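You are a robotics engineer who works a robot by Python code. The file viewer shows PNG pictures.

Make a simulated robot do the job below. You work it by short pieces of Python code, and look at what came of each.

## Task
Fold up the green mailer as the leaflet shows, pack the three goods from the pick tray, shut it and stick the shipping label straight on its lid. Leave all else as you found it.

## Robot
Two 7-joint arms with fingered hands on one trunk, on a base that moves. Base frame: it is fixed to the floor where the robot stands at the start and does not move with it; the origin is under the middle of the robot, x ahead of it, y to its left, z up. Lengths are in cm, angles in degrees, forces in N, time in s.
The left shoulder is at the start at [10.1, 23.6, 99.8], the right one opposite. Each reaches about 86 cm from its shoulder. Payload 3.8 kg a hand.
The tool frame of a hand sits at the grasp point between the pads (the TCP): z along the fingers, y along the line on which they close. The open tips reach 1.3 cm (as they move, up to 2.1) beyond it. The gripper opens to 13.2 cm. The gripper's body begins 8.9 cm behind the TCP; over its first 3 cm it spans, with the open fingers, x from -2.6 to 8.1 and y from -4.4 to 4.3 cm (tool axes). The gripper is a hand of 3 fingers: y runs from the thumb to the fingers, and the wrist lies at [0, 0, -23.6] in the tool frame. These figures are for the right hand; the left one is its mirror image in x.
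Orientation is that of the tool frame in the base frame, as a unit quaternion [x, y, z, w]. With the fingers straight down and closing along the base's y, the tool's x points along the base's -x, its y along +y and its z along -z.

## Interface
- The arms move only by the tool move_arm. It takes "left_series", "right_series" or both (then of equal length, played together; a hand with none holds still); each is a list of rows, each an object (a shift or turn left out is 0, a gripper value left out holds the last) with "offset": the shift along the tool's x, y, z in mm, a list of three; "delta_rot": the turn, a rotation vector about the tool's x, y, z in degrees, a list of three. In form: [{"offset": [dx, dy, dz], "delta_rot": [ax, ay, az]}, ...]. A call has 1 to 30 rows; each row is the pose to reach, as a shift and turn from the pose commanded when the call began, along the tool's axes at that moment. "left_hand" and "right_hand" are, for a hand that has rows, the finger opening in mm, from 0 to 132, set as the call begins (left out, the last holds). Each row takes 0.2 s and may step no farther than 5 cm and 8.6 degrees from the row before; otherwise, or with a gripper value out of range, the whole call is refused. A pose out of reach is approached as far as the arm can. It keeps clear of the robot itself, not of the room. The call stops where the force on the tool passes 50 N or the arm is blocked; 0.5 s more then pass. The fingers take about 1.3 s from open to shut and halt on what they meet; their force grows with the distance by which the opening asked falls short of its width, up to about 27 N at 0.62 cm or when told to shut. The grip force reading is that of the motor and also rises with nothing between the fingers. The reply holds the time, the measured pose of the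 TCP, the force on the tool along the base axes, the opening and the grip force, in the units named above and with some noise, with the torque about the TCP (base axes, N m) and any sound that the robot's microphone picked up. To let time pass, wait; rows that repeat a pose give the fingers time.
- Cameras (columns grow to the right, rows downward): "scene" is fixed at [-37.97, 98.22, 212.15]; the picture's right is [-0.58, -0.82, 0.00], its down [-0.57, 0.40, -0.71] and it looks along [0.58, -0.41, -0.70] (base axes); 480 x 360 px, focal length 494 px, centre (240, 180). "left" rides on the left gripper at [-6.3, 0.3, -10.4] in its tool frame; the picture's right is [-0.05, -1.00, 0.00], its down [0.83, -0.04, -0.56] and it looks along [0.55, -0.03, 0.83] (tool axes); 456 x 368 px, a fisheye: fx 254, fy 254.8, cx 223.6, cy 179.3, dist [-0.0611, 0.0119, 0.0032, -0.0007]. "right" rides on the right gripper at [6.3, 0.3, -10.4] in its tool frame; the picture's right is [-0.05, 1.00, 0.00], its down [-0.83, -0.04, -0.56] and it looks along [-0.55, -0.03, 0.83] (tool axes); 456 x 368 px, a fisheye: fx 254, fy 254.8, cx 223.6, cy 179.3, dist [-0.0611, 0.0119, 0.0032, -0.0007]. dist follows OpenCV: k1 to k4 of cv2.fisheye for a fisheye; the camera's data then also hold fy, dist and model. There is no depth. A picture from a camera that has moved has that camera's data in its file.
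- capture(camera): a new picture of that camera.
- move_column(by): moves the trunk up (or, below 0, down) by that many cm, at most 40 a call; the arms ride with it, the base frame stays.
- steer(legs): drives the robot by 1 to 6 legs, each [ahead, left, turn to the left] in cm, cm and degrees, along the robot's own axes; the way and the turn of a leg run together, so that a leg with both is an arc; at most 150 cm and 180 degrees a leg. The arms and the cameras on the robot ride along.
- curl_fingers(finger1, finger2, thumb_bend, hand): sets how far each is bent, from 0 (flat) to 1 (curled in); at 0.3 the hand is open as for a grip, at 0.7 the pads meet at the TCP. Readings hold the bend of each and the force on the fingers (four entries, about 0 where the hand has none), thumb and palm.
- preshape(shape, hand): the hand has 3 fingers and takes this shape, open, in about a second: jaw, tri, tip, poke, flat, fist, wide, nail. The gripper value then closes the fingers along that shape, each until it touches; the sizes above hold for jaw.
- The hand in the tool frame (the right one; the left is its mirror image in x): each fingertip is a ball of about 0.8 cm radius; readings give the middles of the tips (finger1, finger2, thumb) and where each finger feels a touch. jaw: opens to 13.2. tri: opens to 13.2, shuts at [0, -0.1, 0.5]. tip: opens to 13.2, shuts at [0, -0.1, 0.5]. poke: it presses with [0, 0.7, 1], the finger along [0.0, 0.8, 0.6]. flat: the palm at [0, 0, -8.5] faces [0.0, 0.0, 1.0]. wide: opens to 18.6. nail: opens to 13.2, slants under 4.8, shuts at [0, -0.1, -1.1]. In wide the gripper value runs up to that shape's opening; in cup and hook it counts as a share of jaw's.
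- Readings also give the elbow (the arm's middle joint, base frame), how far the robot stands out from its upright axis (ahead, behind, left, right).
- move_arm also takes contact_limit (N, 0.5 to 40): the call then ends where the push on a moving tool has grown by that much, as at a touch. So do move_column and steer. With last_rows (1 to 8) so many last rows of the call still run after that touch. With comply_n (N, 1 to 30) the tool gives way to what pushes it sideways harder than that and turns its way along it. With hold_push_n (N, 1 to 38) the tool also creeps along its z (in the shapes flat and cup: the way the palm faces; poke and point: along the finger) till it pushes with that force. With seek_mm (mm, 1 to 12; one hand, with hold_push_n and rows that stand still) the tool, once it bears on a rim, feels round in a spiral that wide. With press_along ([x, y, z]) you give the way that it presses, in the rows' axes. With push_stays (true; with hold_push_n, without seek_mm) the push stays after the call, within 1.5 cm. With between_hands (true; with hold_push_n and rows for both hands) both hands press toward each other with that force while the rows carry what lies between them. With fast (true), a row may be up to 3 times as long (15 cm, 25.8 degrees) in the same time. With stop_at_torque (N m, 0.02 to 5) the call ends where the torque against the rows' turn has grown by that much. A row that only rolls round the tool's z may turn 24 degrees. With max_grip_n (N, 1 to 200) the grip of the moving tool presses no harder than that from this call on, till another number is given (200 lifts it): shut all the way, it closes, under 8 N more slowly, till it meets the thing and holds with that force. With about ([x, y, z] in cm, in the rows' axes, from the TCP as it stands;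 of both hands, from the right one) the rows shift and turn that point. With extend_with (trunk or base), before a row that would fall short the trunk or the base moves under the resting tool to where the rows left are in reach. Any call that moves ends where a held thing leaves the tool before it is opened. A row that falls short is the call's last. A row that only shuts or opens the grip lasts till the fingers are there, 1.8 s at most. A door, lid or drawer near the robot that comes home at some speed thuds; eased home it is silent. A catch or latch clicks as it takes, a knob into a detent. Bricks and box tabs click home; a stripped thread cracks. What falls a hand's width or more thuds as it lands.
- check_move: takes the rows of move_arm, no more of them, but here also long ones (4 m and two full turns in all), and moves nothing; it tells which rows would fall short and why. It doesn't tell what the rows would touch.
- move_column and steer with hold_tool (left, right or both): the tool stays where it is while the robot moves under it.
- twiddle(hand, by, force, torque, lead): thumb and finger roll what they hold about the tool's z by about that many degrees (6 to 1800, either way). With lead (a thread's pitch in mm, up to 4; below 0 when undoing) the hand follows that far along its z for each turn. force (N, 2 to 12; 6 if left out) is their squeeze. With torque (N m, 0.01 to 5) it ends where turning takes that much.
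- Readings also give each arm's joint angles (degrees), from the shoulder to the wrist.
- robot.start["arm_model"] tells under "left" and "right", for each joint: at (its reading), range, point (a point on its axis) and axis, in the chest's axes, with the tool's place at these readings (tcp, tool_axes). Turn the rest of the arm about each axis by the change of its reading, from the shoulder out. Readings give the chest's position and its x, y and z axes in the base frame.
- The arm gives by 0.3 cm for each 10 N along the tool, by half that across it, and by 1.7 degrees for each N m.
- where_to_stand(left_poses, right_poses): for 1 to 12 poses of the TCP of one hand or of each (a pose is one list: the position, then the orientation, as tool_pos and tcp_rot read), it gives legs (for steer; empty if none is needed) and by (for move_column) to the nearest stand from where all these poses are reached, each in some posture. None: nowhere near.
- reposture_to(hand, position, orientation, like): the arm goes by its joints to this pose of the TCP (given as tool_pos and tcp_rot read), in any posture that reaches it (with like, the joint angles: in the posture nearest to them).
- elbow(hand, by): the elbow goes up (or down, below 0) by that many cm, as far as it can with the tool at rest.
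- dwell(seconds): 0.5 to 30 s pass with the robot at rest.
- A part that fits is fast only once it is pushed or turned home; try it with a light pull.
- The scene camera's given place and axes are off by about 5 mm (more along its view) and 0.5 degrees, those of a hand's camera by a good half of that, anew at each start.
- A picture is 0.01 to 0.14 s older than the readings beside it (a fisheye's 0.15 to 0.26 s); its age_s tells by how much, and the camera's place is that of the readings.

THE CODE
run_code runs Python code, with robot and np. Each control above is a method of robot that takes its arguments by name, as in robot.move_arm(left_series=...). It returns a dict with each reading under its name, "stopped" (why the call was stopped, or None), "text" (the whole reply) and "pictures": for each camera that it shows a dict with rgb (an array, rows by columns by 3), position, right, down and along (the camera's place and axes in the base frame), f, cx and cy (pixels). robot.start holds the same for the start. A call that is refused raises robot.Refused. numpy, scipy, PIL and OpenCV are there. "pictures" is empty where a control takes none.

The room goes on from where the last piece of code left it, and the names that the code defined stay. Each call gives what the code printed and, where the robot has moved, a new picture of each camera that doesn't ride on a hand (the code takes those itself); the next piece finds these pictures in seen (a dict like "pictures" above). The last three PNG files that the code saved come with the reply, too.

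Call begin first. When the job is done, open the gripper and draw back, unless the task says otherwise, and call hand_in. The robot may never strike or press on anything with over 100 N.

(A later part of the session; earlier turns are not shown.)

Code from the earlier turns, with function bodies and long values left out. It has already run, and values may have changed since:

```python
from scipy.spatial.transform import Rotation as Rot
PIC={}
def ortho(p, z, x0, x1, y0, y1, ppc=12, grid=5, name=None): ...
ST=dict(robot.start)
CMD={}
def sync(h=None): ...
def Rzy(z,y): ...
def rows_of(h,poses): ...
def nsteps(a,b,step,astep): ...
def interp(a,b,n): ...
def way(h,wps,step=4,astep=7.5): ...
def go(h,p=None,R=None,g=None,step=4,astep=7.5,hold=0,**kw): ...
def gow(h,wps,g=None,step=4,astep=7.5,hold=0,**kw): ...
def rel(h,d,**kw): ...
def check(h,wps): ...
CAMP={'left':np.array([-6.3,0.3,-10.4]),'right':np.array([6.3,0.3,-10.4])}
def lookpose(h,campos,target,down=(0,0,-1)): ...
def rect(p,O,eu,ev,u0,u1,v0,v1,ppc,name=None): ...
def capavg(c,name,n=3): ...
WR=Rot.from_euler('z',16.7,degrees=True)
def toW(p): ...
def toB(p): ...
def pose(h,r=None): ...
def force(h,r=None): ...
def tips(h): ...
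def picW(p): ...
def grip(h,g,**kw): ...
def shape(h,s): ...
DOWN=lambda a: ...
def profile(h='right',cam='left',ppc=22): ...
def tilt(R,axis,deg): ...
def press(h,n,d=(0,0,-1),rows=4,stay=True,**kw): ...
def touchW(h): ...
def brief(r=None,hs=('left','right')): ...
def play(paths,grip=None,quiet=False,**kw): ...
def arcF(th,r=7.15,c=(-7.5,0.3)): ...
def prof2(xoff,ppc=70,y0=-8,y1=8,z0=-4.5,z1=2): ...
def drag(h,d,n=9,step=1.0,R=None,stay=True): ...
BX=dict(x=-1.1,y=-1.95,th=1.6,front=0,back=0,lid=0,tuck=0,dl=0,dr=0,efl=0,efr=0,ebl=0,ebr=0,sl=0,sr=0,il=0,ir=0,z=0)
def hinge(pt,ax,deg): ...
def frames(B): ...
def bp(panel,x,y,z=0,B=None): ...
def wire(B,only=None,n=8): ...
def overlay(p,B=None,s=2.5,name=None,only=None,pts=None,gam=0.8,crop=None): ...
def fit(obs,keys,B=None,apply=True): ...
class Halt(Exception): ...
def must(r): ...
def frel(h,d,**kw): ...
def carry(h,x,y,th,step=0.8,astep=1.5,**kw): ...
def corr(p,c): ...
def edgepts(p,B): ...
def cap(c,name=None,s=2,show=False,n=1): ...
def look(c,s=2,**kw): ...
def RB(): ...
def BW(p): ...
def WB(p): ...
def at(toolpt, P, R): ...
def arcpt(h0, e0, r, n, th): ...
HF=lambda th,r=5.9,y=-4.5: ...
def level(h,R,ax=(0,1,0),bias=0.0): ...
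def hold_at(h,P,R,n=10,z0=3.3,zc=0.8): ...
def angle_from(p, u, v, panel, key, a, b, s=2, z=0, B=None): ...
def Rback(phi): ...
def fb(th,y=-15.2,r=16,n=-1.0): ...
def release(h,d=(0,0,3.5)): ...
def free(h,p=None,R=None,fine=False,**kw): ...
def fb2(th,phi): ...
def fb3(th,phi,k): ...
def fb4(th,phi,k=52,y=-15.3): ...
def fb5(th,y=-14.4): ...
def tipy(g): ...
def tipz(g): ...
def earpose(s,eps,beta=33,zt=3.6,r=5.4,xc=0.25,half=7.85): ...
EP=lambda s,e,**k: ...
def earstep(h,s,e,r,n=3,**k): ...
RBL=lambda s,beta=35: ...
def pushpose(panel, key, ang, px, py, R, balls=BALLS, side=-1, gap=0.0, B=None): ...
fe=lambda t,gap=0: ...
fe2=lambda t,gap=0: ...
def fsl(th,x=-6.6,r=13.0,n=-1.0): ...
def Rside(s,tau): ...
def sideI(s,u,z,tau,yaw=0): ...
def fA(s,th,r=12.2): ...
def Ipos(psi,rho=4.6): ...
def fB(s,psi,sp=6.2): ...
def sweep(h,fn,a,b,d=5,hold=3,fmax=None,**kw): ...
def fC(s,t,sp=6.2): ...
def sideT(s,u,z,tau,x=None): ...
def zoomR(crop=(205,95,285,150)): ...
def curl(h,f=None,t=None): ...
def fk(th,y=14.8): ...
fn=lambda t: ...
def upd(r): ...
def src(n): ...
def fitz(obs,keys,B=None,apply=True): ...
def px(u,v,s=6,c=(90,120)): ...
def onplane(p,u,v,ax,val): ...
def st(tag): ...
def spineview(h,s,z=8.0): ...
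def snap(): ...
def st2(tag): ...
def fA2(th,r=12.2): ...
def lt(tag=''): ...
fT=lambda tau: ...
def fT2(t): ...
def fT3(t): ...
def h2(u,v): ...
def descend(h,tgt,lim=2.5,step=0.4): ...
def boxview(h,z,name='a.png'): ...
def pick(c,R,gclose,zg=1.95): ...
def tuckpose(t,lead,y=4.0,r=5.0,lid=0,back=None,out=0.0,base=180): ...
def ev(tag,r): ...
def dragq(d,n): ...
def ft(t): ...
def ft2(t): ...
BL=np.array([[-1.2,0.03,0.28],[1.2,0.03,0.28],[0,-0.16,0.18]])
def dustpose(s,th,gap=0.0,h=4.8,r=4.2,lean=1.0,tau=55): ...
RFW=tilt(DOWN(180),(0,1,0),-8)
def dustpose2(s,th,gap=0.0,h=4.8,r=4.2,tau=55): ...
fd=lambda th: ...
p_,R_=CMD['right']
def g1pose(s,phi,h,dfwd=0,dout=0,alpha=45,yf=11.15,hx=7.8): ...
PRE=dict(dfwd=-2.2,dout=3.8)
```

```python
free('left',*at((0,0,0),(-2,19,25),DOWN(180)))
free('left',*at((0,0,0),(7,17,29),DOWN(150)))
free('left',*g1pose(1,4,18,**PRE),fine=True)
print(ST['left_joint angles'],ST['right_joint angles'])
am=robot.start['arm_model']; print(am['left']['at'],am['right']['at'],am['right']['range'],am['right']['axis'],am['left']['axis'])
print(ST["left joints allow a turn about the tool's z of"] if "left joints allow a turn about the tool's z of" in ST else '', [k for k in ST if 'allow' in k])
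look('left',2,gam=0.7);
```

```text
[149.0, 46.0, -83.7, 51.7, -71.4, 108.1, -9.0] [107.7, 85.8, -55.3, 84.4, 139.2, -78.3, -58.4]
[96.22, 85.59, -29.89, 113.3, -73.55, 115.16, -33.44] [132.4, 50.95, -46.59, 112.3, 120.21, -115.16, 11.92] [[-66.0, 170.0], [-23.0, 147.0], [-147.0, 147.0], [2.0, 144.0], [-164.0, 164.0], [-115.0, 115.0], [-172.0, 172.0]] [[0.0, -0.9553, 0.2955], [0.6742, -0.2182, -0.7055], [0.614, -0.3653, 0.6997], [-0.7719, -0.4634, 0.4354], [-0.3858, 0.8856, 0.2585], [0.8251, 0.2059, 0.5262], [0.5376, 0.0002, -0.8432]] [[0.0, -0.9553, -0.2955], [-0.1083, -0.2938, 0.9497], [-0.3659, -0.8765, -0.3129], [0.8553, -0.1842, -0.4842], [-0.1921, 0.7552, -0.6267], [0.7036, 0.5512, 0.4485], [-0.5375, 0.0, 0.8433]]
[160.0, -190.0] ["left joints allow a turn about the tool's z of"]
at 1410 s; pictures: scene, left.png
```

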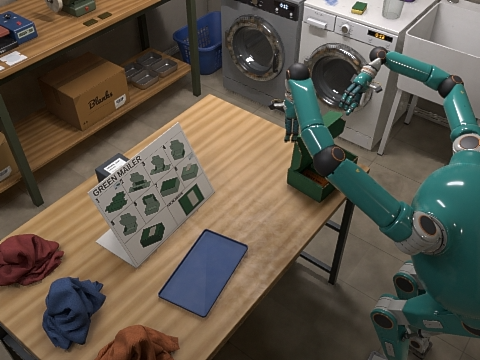

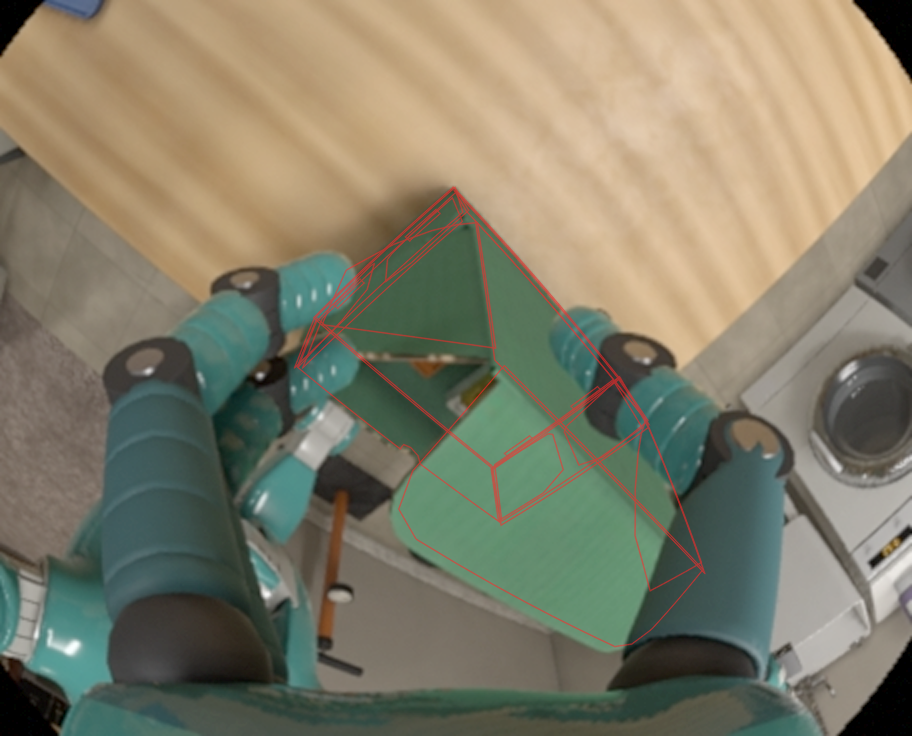

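```python
free('right',np.array([-8,-48,28.]),tilt(DOWN(150),(0,1,0),-15))
tp=np.array([-8,-48,30.]); tR=tilt(DOWN(200),(0,1,0),-15)
print(ST['right_joint angles'])
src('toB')
q=(WR*tR).as_quat().tolist()
r=upd(robot.reposture_to(hand='right',position=toB(tp).tolist(),orientation=q,like=[135,55,-70,65,-70,105,15])); sync(); brief(r)
print(ST['right_joint angles'])
check('right',[at((0,0,0),(8,-17,29),DOWN(210)),g1pose(-1,4,18,**PRE),g1pose(-1,4,11.2,**PRE),g1pose(-1,4,11.2),g1pose(-1,30,11),g1pose(-1,52,10.5)]);
```

```text
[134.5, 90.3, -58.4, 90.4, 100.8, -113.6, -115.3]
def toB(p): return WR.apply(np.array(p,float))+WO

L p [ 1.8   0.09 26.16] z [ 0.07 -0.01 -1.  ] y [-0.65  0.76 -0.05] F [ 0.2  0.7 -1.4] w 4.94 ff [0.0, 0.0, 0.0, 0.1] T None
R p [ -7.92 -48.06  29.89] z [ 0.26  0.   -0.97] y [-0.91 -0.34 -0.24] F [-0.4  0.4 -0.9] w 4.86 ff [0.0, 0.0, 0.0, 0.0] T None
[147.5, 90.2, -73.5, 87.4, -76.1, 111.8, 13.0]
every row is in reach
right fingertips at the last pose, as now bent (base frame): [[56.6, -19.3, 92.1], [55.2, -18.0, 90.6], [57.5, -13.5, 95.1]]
at 1421 s; pictures: scene
```

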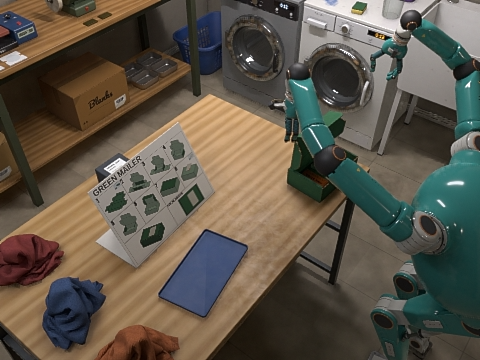

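```python
free('right',*at((0,0,0),(8,-17,29),DOWN(210)))
free('right',*g1pose(-1,4,18,**PRE),fine=True)
BX.update(dl=58,dr=55)
look('left',2,gam=0.7); look('right',2,gam=0.7);
```

```text
at 1424 s; pictures: scene, left.png, right.png
```

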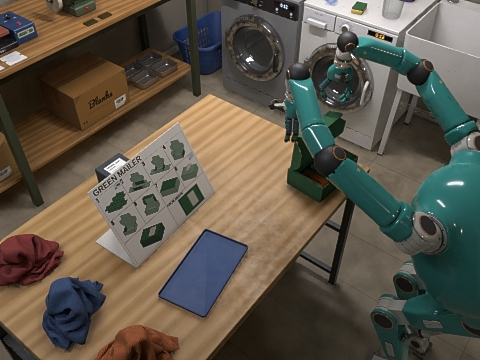

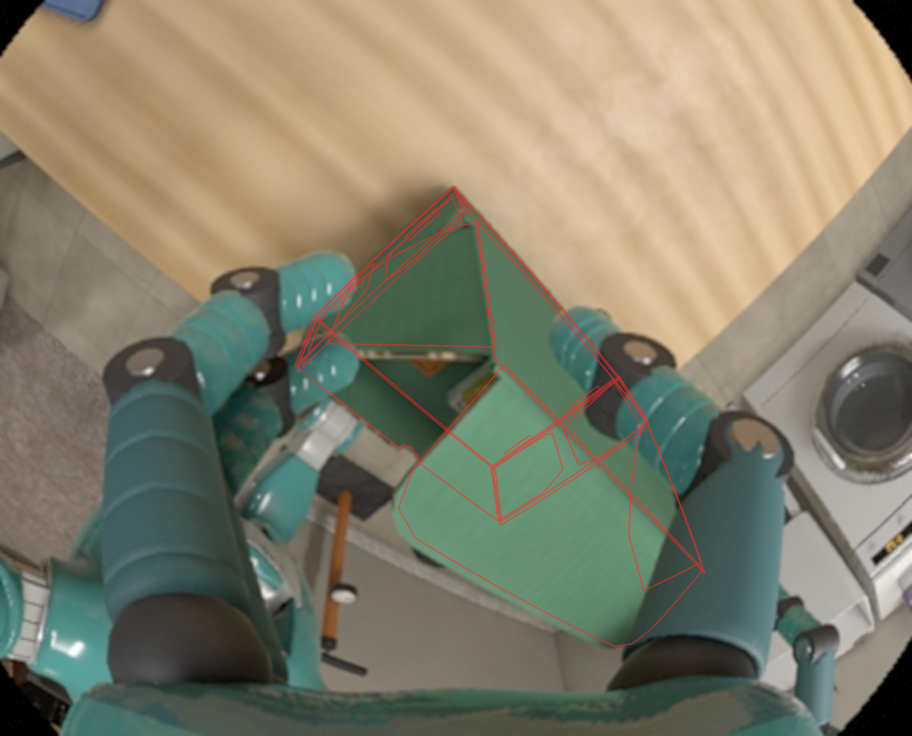

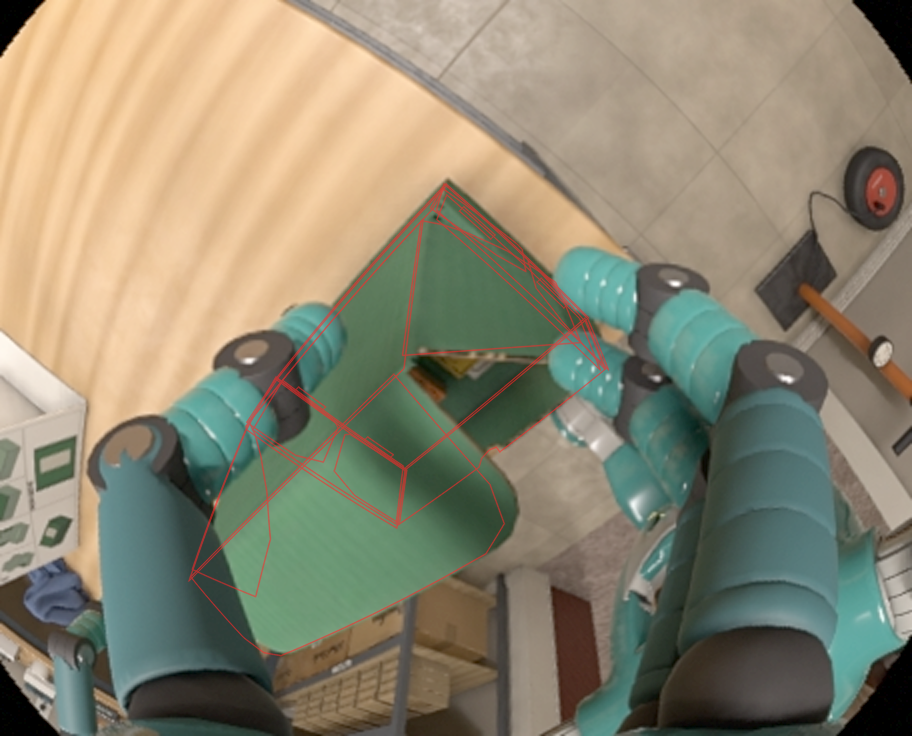

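```python
def both(fn,ts,hold=2,**kw):
    L=[fn(1,t) for t in ts]; Rr_=[fn(-1,t) for t in ts]
    for k in range(5):
        r=play({'left':L+[L[-1]]*hold,'right':Rr_+[Rr_[-1]]*hold},quiet=True,**kw)
        if not(r['stopped'] and 'held thing' in r['stopped']): break
        m=CMD['left']; i=int(np.argmin([np.linalg.norm(p-m[0]) for p,R in L])); i=min(i+1,len(L)-1); L=L[i:]; Rr_=Rr_[i:]
    for h in('left','right'):
        print(' ',h[0],'F',force(h).round(1),'ff',ST[h+'_finger forces'][:2],ST[h+'_finger forces'][4],'tips',[WB(t).round(1) for t in tips(h)],'T',[None if t is None else WB(t).round(1) for t in touchW(h) or []])
    return must(r)
both(lambda s,h:g1pose(s,4,h,**PRE),np.linspace(17,11.2,6))
f1=lambda s,t:g1pose(s,4+2*t,11.2,dfwd=-2.2*(1-t),dout=3.8*(1-t))
both(f1,np.linspace(0.1,0.6,6))
both(f1,np.linspace(0.68,1.0,5))
BX.update(dl=92,dr=92,lid=9)
look('left',2,gam=0.7); look('right',2,gam=0.7);
```

```text
l F [-0.1  0.3  0.1] ff [0.0, 0.0] 0.1 tips [array([ 6.6, 16.8, 18.7]), array([ 4.9, 15. , 18.6]), array([10.3, 11.2, 19. ])] T []
  r F [-0.4  0.4 -0.2] ff [0.1, 0.0] 0.1 tips [array([  6.5, -16.7,  18.7]), array([  4.7, -15. ,  18.4]), array([ 10.3, -11.1,  19.1])] T []
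  l F [0.2 0.8 0.6] ff [0.0, 0.7] 0.0 tips [array([ 5.1, 14.5, 18.6]), array([ 3.3, 12.8, 18.5]), array([ 8.8,  8.9, 19.1])] T [None, array([ 3.1, 12.2, 18.4]), None]
  r F [ 0.4 -1.1 -0. ] ff [0.0, 0.6] 0.1 tips [array([  4.9, -14.5,  18.6]), array([  3.2, -13. ,  18.4]), array([ 8.7, -9. , 18.9])] T [None, array([  3. , -12.2,  18.3]), None]
  l F [-0.1  2.3 -0.8] ff [0.0, 1.8] 0.0 tips [array([ 4. , 13.2, 18.4]), array([ 2.3, 11.4, 18.2]), array([ 7.7,  7.6, 18.9])] T [None, array([ 2.2, 10.9, 18.1]), None]
  r F [ 0.6 -2.1  0.3] ff [0.0, 1.9] 0.0 tips [array([  4.1, -13. ,  18.5]), array([  2.4, -11.3,  18.2]), array([ 7.9, -7.4, 19. ])] T [None, array([  2.5, -10.7,  18.1]), None]
at 1430 s; pictures: scene, left.png, right.png
```

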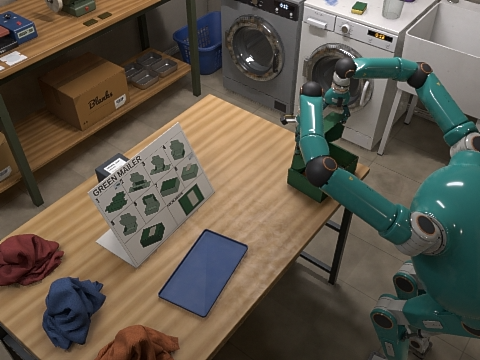

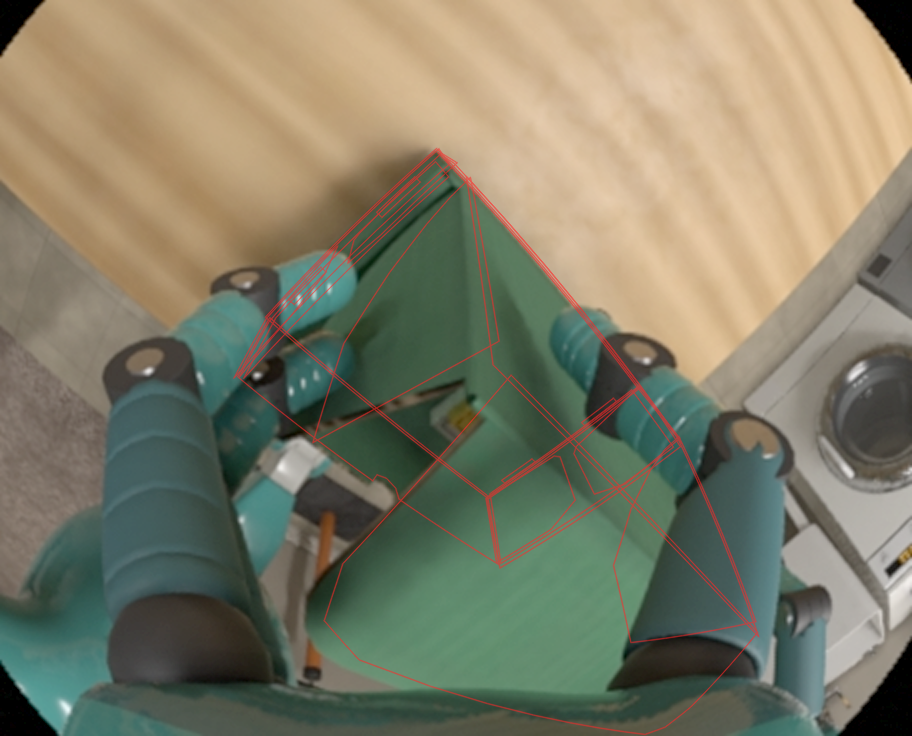

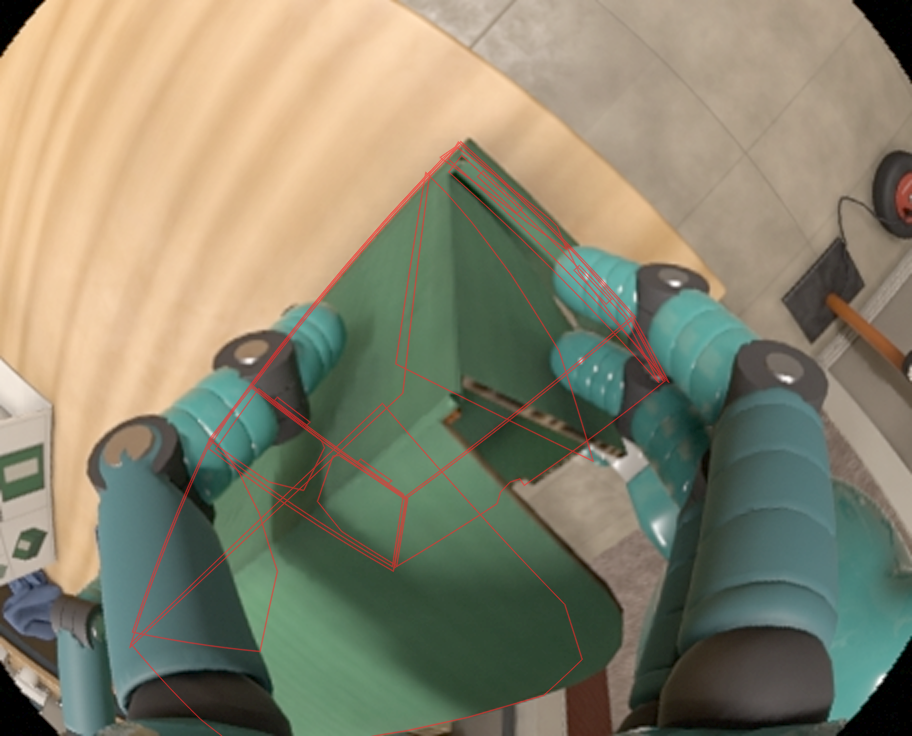

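```python
def f2(s,phi): return g1pose(s,phi,np.interp(phi,[6,52],[11.2,10.4]),yf=np.interp(phi,[6,10],[11.15,11.0]))
both(f2,np.linspace(8,16,5))
both(f2,np.linspace(18,26,5))
BX.update(lid=26,back=90)
look('left',2,gam=0.7); look('right',2,gam=0.7);
```

```text
l F [0.7 1.5 0.8] ff [0.0, 1.7] 0.0 tips [array([ 2.2, 12.7, 17.6]), array([ 0.5, 10.8, 17.2]), array([ 5.7,  7.1, 18.7])] T [None, array([ 0.6, 10.3, 17.1]), None]
  r F [ 0.4 -1.7  0.4] ff [0.0, 1.2] 0.0 tips [array([  2.1, -12.7,  17.5]), array([  0.5, -11. ,  16.9]), array([ 5.7, -7.1, 18.6])] T [None, array([  0.6, -10.3,  16.8]), None]
  l F [-0.4  1.1  0.3] ff [0.0, 1.5] 0.2 tips [array([ 0.8, 12.8, 16.2]), array([-0.9, 11.1, 15.3]), array([ 4.1,  7.2, 17.9])] T [None, array([-0.8, 10.5, 15.2]), None]
  r F [ 0.9 -1.3  1.8] ff [0.1, 1.1] 1.4 tips [array([  0.6, -12.8,  16.1]), array([ -0.8, -11. ,  15.3]), array([ 4. , -7.2, 17.8])] T [None, array([ -0.8, -10.5,  15.4]), array([ 3.1, -7.2, 17.5])]
at 1433 s; pictures: scene, left.png, right.png
```

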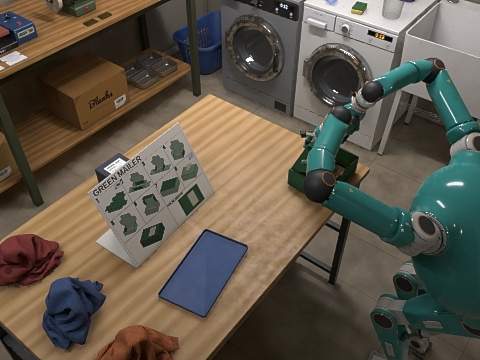

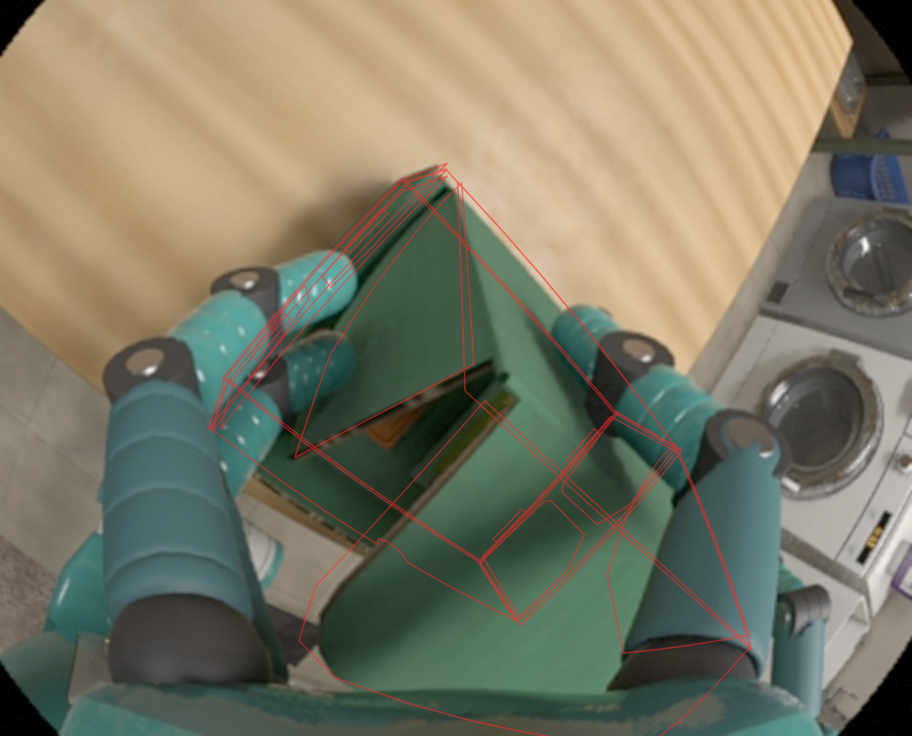

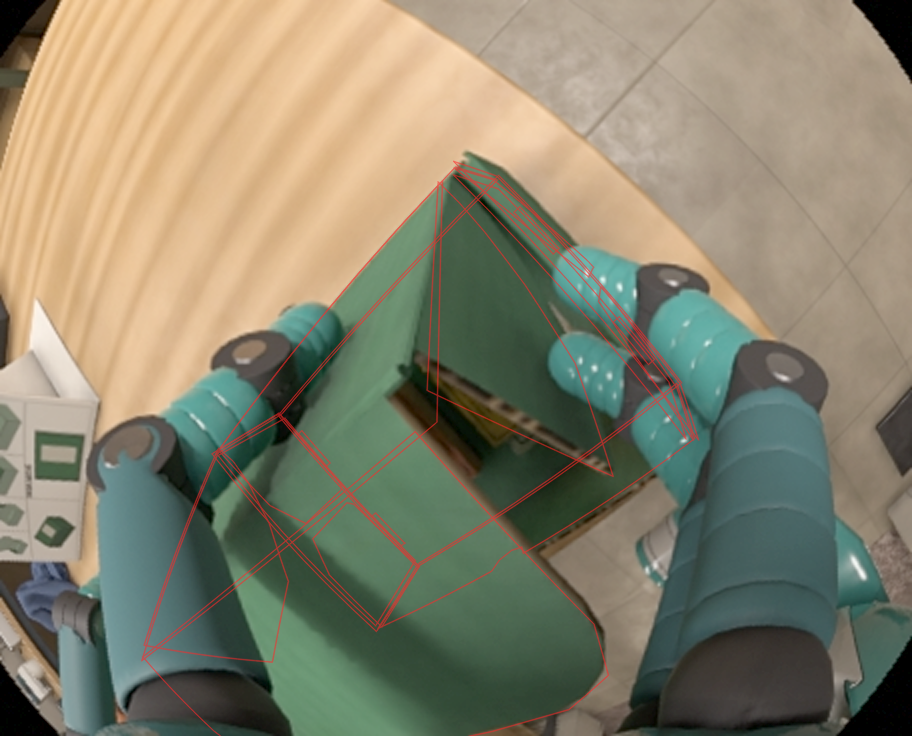

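```python
def f3(s,phi): return g1pose(s,phi,np.interp(phi,[6,52],[11.2,10.4]),yf=np.interp(phi,[26,36,52],[11.0,11.1,11.25]))
both(f3,np.linspace(28,38,6))
both(f3,np.linspace(40,52,7))
BX.update(lid=50,back=90)
look('left',2,gam=0.7); look('right',2,gam=0.7);
```

```text
l F [-0.7  1.3  0.3] ff [0.0, 1.1] 0.0 tips [array([-0.7, 12.9, 14.3]), array([-2.2, 11.2, 13.2]), array([ 2.2,  7.4, 16.6])] T [None, array([-2.1, 10.6, 13.2]), None]
  r F [ 0.7 -0.2  1.8] ff [0.1, 1.0] 1.8 tips [array([ -0.9, -12.8,  14.3]), array([ -2.2, -11.2,  13.2]), array([ 2. , -7.3, 16.6])] T [None, array([ -2.2, -10.5,  13.2]), array([ 1.4, -7.3, 16.3])]
  l F [0.3 0.3 0.4] ff [0.0, 0.2] 0.2 tips [array([-2.1, 13.1, 11.9]), array([-3.2, 11.4, 10.4]), array([ 0.3,  7.5, 14.9])] T []
  r F [ 0.1 -0.7  3. ] ff [0.0, 0.8] 2.3 tips [array([ -2.1, -13. ,  11.9]), array([ -3. , -11.2,  10.6]), array([ 0.2, -7.4, 14.9])] T [None, array([ -3.1, -10.6,  10.7]), array([-0.3, -7.4, 14.3])]
at 1438 s; pictures: scene, left.png, right.png
```

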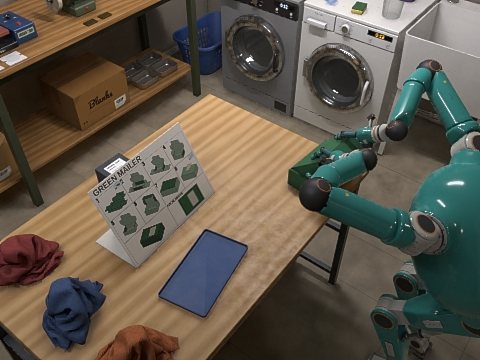

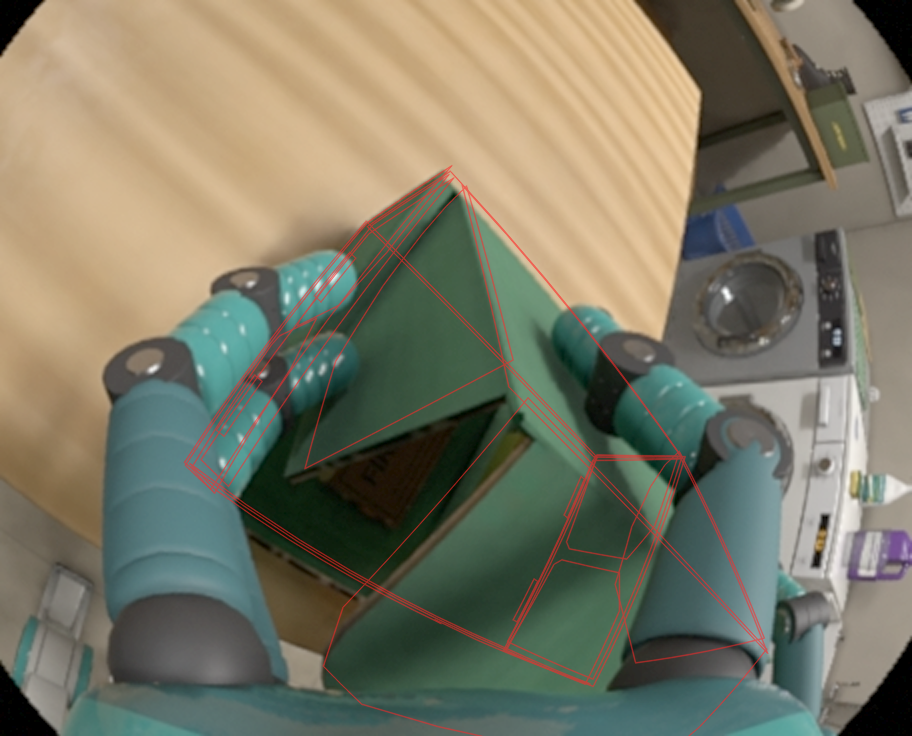

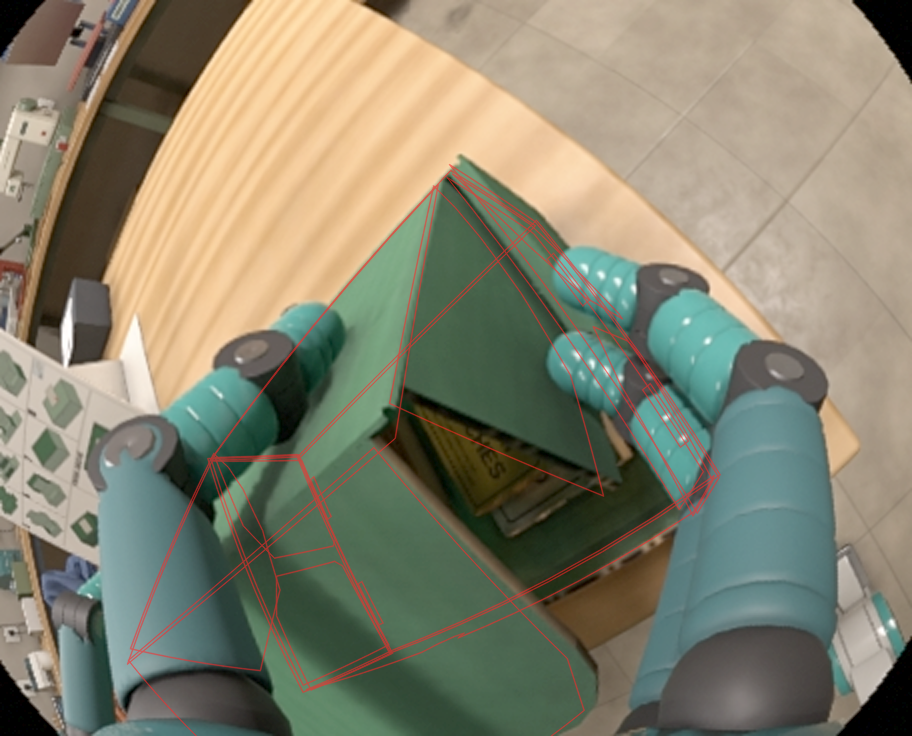

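```python
upd(robot.dwell(seconds=2))
both(lambda s,t:g1pose(s,52-20*t,10.4+0.8*t,yf=11.25,dout=2.0*min(1,t*2.5)),np.linspace(0.1,1,10))
both(lambda s,t:g1pose(s,32,11.2+9*t,yf=11.25,dout=2.0+4*t,dfwd=-1.0*t),np.linspace(0.15,1,6))
BX.update(lid=42,x=BX['x']-0.9)
look('left',2,gam=0.7); look('right',2,gam=0.7);
```

```text
l F [-0.1 -0.2 -0. ] ff [0.0, 0.1] 0.1 tips [array([-0.3, 15.1, 15.7]), array([-1.6, 13.2, 14.7]), array([ 3. ,  9.4, 17.7])] T []
  r F [-0.1 -0.2  0.3] ff [0.1, 0.0] 0.0 tips [array([ -0.5, -15. ,  15.6]), array([ -1.9, -13.3,  14.7]), array([ 2.6, -9.5, 17.7])] T []
  l F [-0.1  0.2  0.2] ff [0.1, 0.1] 0.1 tips [array([-4.2, 19.1, 23.9]), array([-5.6, 17.3, 22.8]), array([-0.9, 13.5, 25.9])] T []
  r F [-0.7 -0.2  0. ] ff [0.0, 0.0] 0.1 tips [array([ -4.5, -19. ,  23.9]), array([ -5.9, -17.3,  22.9]), array([ -1.3, -13.5,  25.9])] T []
at 1444 s; pictures: scene, left.png, right.png
```

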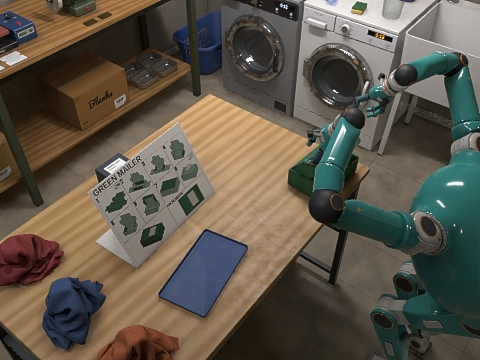

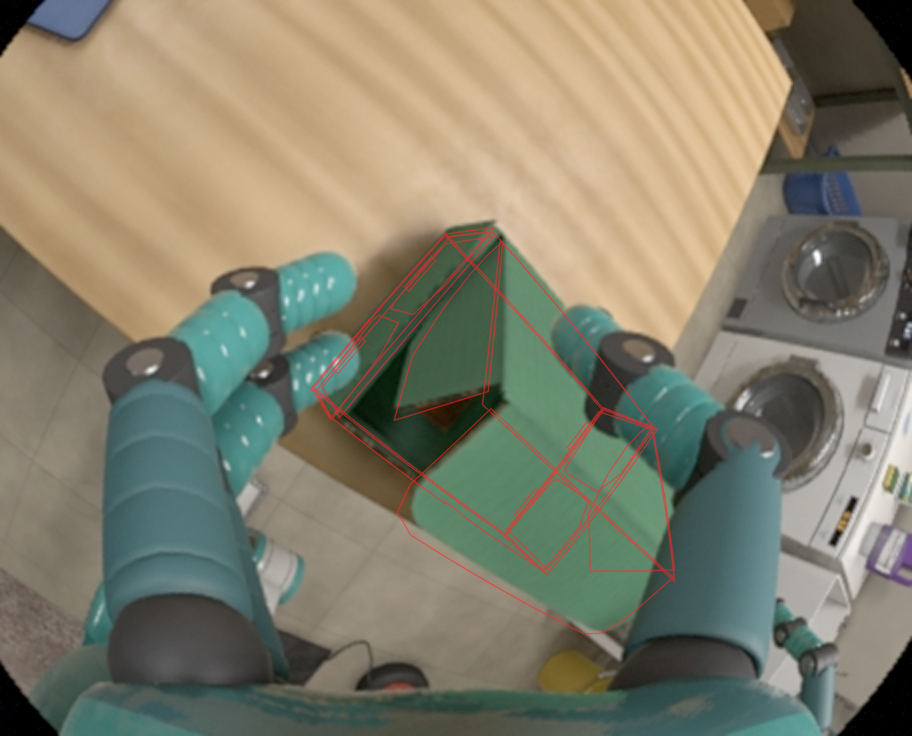

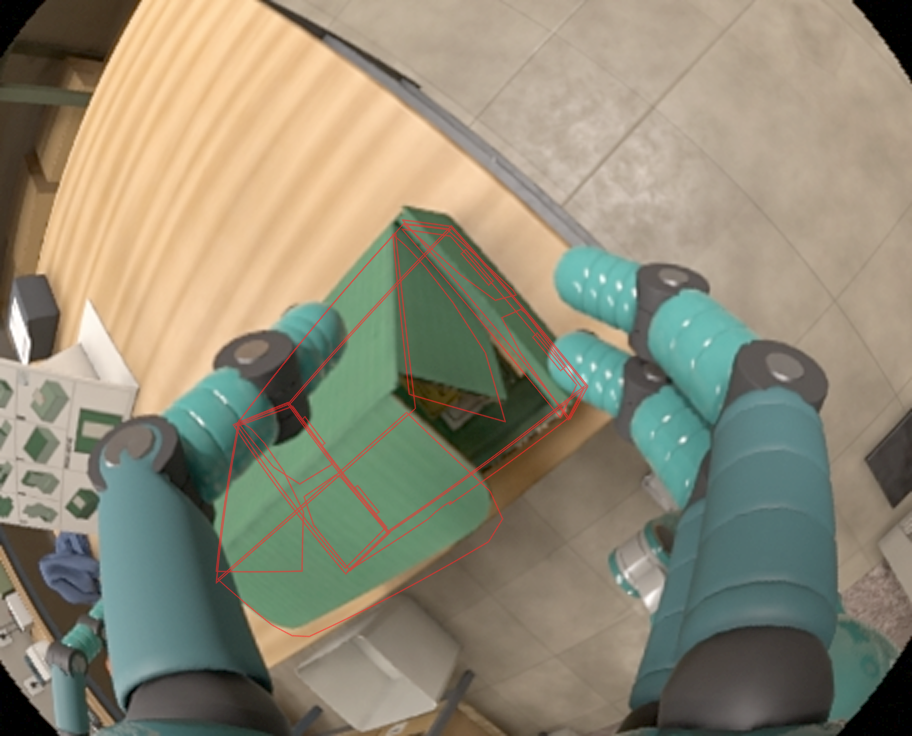

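```python
pl=PIC['left']; pr=PIC['right']
fitz([(pl,2,[(('sl',7.7,19,-0.28),(494,222)),(('sl',7.7,11.45,-0.28),(447,230)),(('sl',-7.7,11.45,-0.28),(317,385)),(('lid',29.9,10.4,-0.28),(507,400)),(('tuck',36,9.35,-0.28),(412,514))]),
      (pr,2,[(('sr',7.7,-19,-0.28),(406,207)),(('sr',7.7,-11.45,-0.28),(447,216)),(('sr',-7.7,-19,-0.28),(572,413)),(('lid',29.9,-10.4,-0.28),(397,392)),(('tuck',36,-9.35,-0.28),(491,504))])],['x','y','th','lid','tuck'])
BX.update(dl=88,dr=88)
RBS=tilt(tilt(DOWN(270),(1,0,0),55),(0,0,1),10); print(RBS.as_matrix().round(2))
def stoppose(x,y=0.0,z=3.9): return at((1.2,0.03,0.28) if RBS.apply([1,0,0])[0]<0 else (-1.2,0.03,0.28),(x,y,z),RBS)
check('right',[at((0,0,0),(6,-20,22),DOWN(250)),stoppose(13,-12,12),stoppose(11,0,5),stoppose(9,0)])
print(WB(stoppose(9)[0]+stoppose(9)[1].apply(CAMP['right'])))
def tuckcup(phi,t,hx=8.0,r=4.4,S=6.3,y=0.0,gap=0.0,gapl=0.0):
    f=np.radians(phi); a=np.radians(phi+t)
    dl_=np.array([-np.sin(f),np.cos(f)]); nl=np.array([np.cos(f),np.sin(f)]); dt=np.array([-np.sin(a),np.cos(a)]); nt=np.array([np.cos(a),np.sin(a)])
    C=np.array([hx,7.66])+14.8*dl_; Fp=C+r*dt+(0.97+gap)*nt
    T0=C+(0.97+gapl)*nl; w=Fp-T0; b=-(w@dl_); s_=b+np.sqrt(max(0,S*S-(w@w-b*b))); Tp=T0-s_*dl_
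    v=Tp-Fp; pitch=np.degrees(np.arctan2(v[1],v[0]))
    M=(Tp+Fp)/2
    return at((0,0,0.5),(M[0],y,M[1]),tilt(DOWN(180),(0,1,0),-pitch)),dict(F=Fp.round(2),T=Tp.round(2),s=round(s_,1),pitch=round(pitch),tip=(C+6.7*dt).round(2))
for a in((38,60),(50,60),(61,60),(61,80),(61,100),(68,100)): print(a,tuckcup(*a)[1])
check('left',[tuckcup(38,55,gap=3,gapl=3)[0],tuckcup(38,55)[0],tuckcup(61,55)[0],tuckcup(61,100)[0],tuckcup(68,100)[0]]);
look('left',2,gam=0.7); look('right',2,gam=0.7);
```

```text
{'x': -7.31, 'y': -13.09, 'th': -3.45, 'lid': 40.12, 'tuck': 65.13} res px [ 0.   1.  -0.   0.5 -1.8  1.2 -1.4 -2.1  0.7 -1.8 -1.4  1.4  1.9  1.   0.7 -2.8  0.3 -2.   1.4  1.9]
[[ 0.98  0.1  -0.14]
 [ 0.17 -0.56  0.81]
 [-0.   -0.82 -0.57]]
every row is in reach
right fingertips at the last pose, as now bent (base frame): [[66.8, -5.5, 81.0], [64.6, -6.4, 81.0], [64.3, -2.6, 86.4]]
[17.93 -7.47  9.8 ]
(38, 60) {'F': array([-5.6 , 19.67]), 'T': array([ 0.62, 18.68]), 's': np.float64(1.6), 'pitch': -9, 'tip': array([-7.75, 18.39])}
(50, 60) {'F': array([-7.8 , 16.58]), 'T': array([-1.51, 16.91]), 's': np.float64(1.6), 'pitch': 3, 'tip': array([-9.63, 14.88])}
(61, 60) {'F': array([-9.22, 13.4 ]), 'T': array([-3.1 , 14.92]), 's': np.float64(1.6), 'pitch': 14, 'tip': array([-10.69,  11.38])}
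(61, 80) {'F': array([-8.47, 12.03]), 'T': array([-2.79, 14.75]), 's': np.float64(1.9), 'pitch': 26, 'tip': array([-9.16,  9.63])}
(61, 100) {'F': array([-7.29, 10.99]), 'T': array([-1.91, 14.26]), 's': np.float64(2.9), 'pitch': 31, 'tip': array([-7.13,  8.5 ])}
(68, 100) {'F': array([-7.59,  9.1 ]), 'T': array([-2.64, 13.01]), 's': np.float64(2.9), 'pitch': 38, 'tip': array([-7.12,  6.65])}
every row is in reach
left fingertips at the last pose, as now bent (base frame): [[47.6, -7.4, 89.0], [48.2, -9.7, 89.0], [52.9, -7.4, 93.1]]
at 1444 s; pictures: scene, left.png, right.png
```

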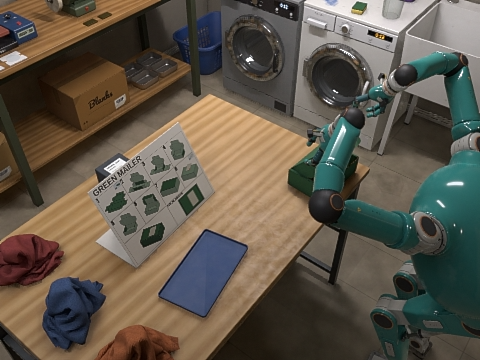

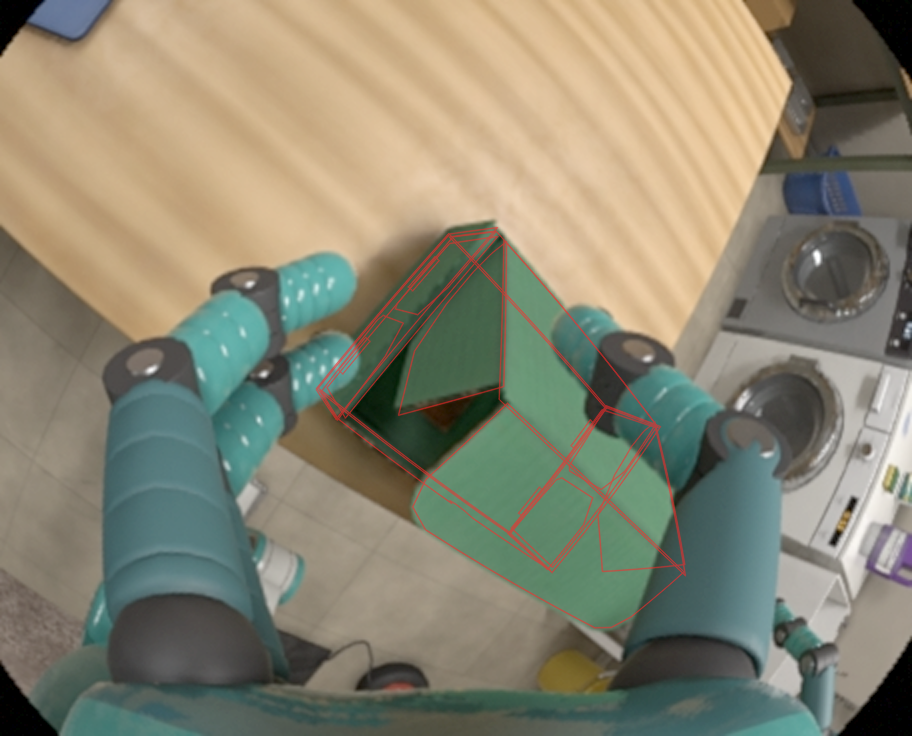

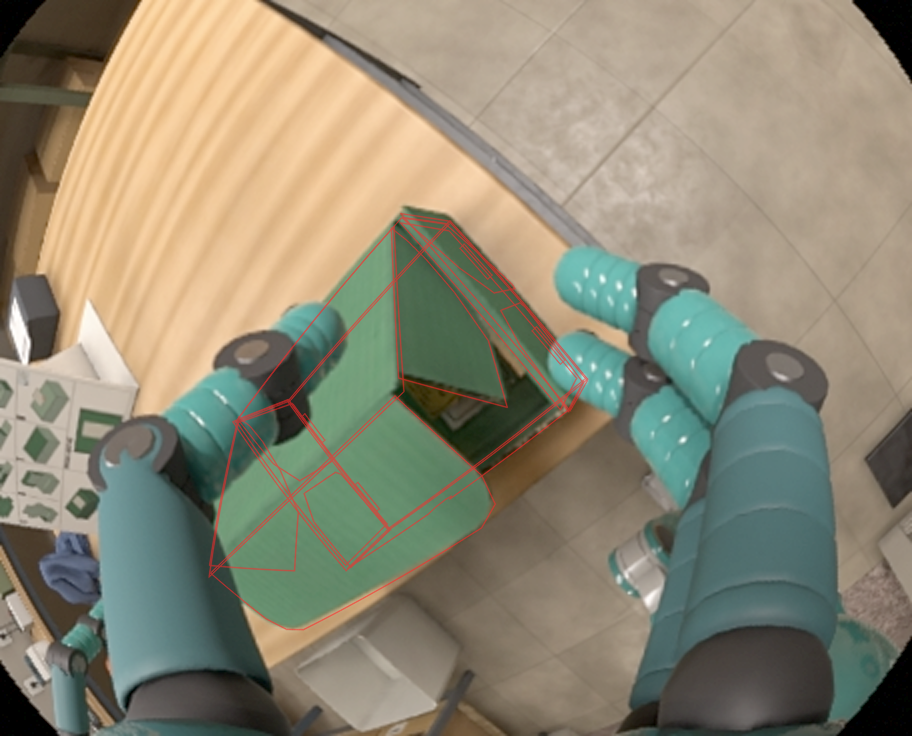

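```python
free('right',*at((0,0,0),(6,-20,22),DOWN(250)),g=0)
free('right',*stoppose(13,-12,12))
grip('right',0,n=3,quiet=True)
free('right',*stoppose(11,0,4.5))
free('right',*stoppose(8.9,0),step=1,fine=True)
print([WB(t).round(2) for t in tips('right')],force('right').round(1))
free('left',*at((0,0,0),(-4,8,27),DOWN(170)),g=46)
free('left',*tuckcup(40,65,hx=7.7,gap=1.0,gapl=1.0)[0] if False else (tuckcup(40,65,hx=7.7)[0][0]+np.array([0,0,3.0]),tuckcup(40,65,hx=7.7)[0][1]),fine=True)
print(ST['left_fingertips'])
BX['front']=86
look('left',2,gam=0.7); look('right',2,gam=0.7);
```

```text
[array([11.36,  0.28,  3.75]), array([ 8.98, -0.07,  3.7 ]), array([10.16,  0.07,  4.02])] [ 0.7 -0.4 -0.4]
[[-1.22, 3.05, 0.47], [1.17, 3.15, 0.5], [-0.03, -3.14, 0.38]]
at 1456 s; pictures: scene, left.png, right.png
```

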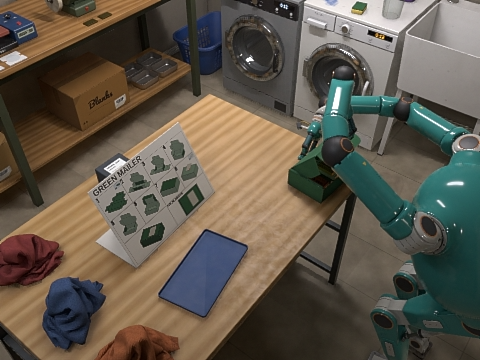

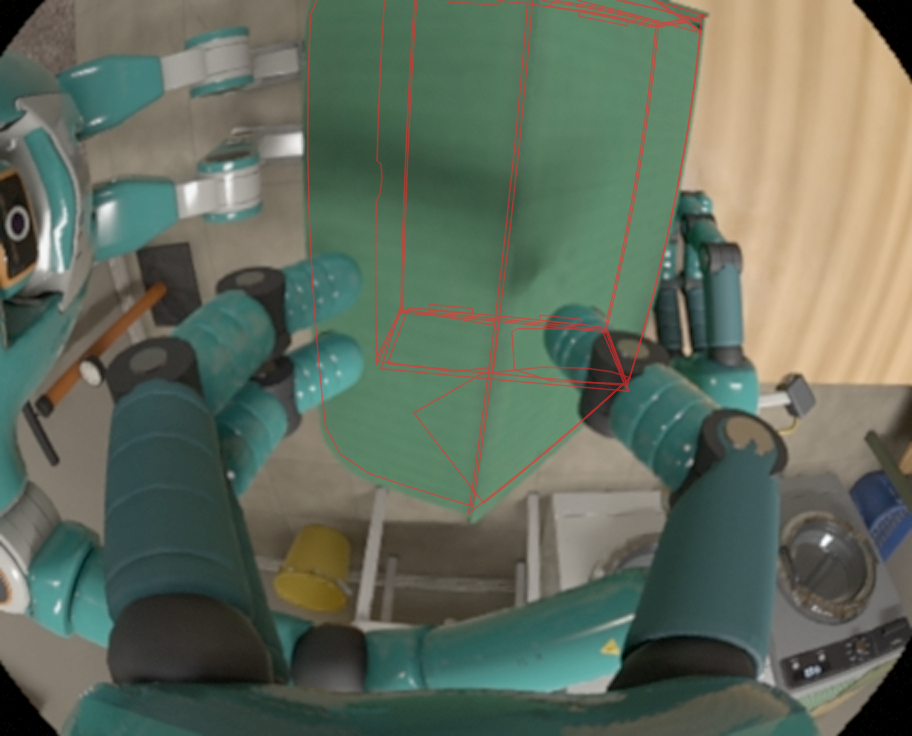

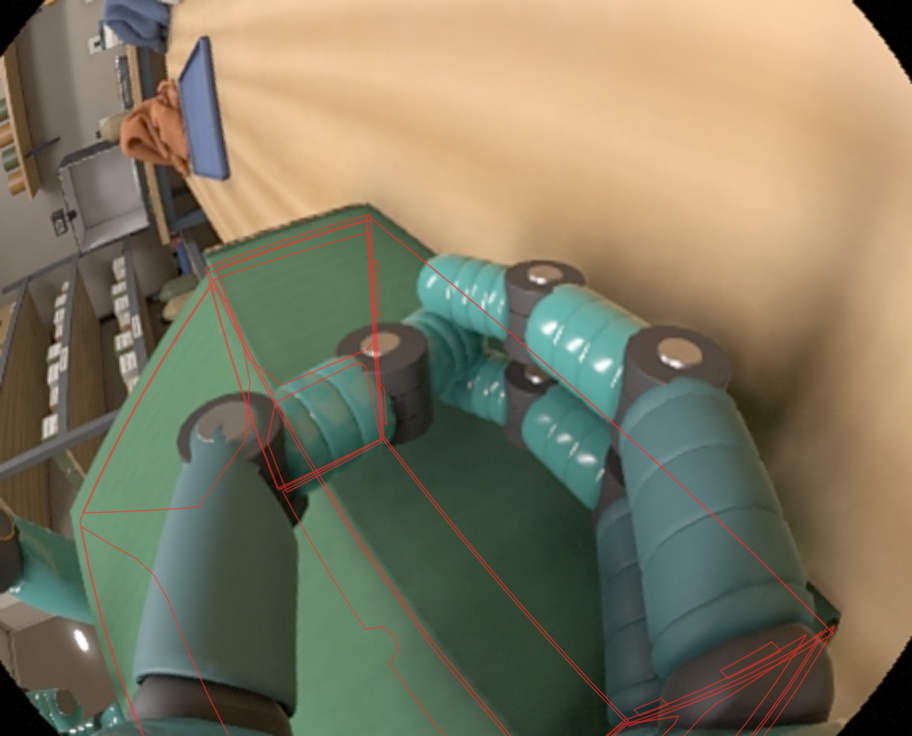

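```python
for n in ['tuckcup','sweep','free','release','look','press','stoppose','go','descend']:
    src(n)
print(BX)
print(pose('left'), pose('right'))
```

```text
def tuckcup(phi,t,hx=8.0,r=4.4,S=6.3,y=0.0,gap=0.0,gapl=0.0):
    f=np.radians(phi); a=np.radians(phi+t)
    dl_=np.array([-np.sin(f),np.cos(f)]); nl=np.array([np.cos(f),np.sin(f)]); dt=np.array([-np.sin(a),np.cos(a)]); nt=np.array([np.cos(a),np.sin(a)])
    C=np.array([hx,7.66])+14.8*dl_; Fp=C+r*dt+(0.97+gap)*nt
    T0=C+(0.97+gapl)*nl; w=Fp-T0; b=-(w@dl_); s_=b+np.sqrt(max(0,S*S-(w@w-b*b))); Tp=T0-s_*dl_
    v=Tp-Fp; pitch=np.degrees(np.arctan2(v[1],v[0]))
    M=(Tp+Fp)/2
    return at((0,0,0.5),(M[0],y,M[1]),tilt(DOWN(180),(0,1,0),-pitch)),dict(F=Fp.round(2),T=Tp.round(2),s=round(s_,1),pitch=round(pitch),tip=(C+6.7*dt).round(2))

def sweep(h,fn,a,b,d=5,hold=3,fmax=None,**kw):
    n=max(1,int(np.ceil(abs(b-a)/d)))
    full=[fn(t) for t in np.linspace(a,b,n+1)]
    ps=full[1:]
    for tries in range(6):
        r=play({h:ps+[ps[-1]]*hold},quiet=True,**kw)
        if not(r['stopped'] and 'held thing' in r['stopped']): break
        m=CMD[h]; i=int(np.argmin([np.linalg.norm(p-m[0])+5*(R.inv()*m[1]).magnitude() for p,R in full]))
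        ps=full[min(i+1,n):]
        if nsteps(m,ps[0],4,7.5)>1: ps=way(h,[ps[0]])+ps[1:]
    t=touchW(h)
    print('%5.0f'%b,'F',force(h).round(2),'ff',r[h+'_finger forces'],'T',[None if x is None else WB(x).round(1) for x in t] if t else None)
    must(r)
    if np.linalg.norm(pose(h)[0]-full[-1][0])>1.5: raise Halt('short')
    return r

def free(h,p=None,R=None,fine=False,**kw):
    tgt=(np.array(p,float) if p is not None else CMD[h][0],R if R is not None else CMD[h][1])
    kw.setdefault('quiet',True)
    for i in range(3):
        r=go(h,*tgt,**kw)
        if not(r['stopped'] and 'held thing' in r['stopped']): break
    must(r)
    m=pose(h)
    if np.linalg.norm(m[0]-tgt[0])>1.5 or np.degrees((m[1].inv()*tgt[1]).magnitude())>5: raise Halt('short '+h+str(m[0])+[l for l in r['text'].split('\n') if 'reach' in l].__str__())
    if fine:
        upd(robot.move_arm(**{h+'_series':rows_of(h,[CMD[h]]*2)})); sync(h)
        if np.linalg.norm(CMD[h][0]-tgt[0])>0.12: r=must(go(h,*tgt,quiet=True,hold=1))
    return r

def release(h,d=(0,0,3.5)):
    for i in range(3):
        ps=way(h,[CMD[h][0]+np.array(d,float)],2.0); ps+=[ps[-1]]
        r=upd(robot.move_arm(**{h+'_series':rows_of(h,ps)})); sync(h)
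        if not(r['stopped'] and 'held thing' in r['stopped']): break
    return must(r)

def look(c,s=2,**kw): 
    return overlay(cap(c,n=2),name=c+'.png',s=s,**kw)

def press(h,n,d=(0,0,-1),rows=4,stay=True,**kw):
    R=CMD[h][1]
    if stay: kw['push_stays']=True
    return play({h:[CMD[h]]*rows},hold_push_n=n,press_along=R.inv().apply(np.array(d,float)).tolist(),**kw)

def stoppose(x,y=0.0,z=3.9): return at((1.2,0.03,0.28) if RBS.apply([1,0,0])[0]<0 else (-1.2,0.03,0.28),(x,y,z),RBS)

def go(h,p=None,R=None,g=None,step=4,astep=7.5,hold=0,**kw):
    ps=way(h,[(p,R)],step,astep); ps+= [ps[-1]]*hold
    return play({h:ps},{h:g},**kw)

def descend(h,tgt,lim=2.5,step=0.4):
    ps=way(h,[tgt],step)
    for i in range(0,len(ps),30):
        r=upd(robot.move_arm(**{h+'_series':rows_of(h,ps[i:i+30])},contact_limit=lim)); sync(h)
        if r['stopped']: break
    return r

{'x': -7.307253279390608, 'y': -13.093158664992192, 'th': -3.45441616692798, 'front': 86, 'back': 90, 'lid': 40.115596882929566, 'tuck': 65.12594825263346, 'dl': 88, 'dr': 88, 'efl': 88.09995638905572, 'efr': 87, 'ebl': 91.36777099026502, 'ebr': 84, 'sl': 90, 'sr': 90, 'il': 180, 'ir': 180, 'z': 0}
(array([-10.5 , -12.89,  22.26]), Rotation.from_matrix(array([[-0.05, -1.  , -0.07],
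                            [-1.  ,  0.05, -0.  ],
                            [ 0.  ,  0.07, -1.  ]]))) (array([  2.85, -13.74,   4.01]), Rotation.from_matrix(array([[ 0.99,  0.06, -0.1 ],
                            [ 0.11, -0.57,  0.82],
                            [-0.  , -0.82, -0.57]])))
at 1456 s; pictures: none, as the robot has not moved
```

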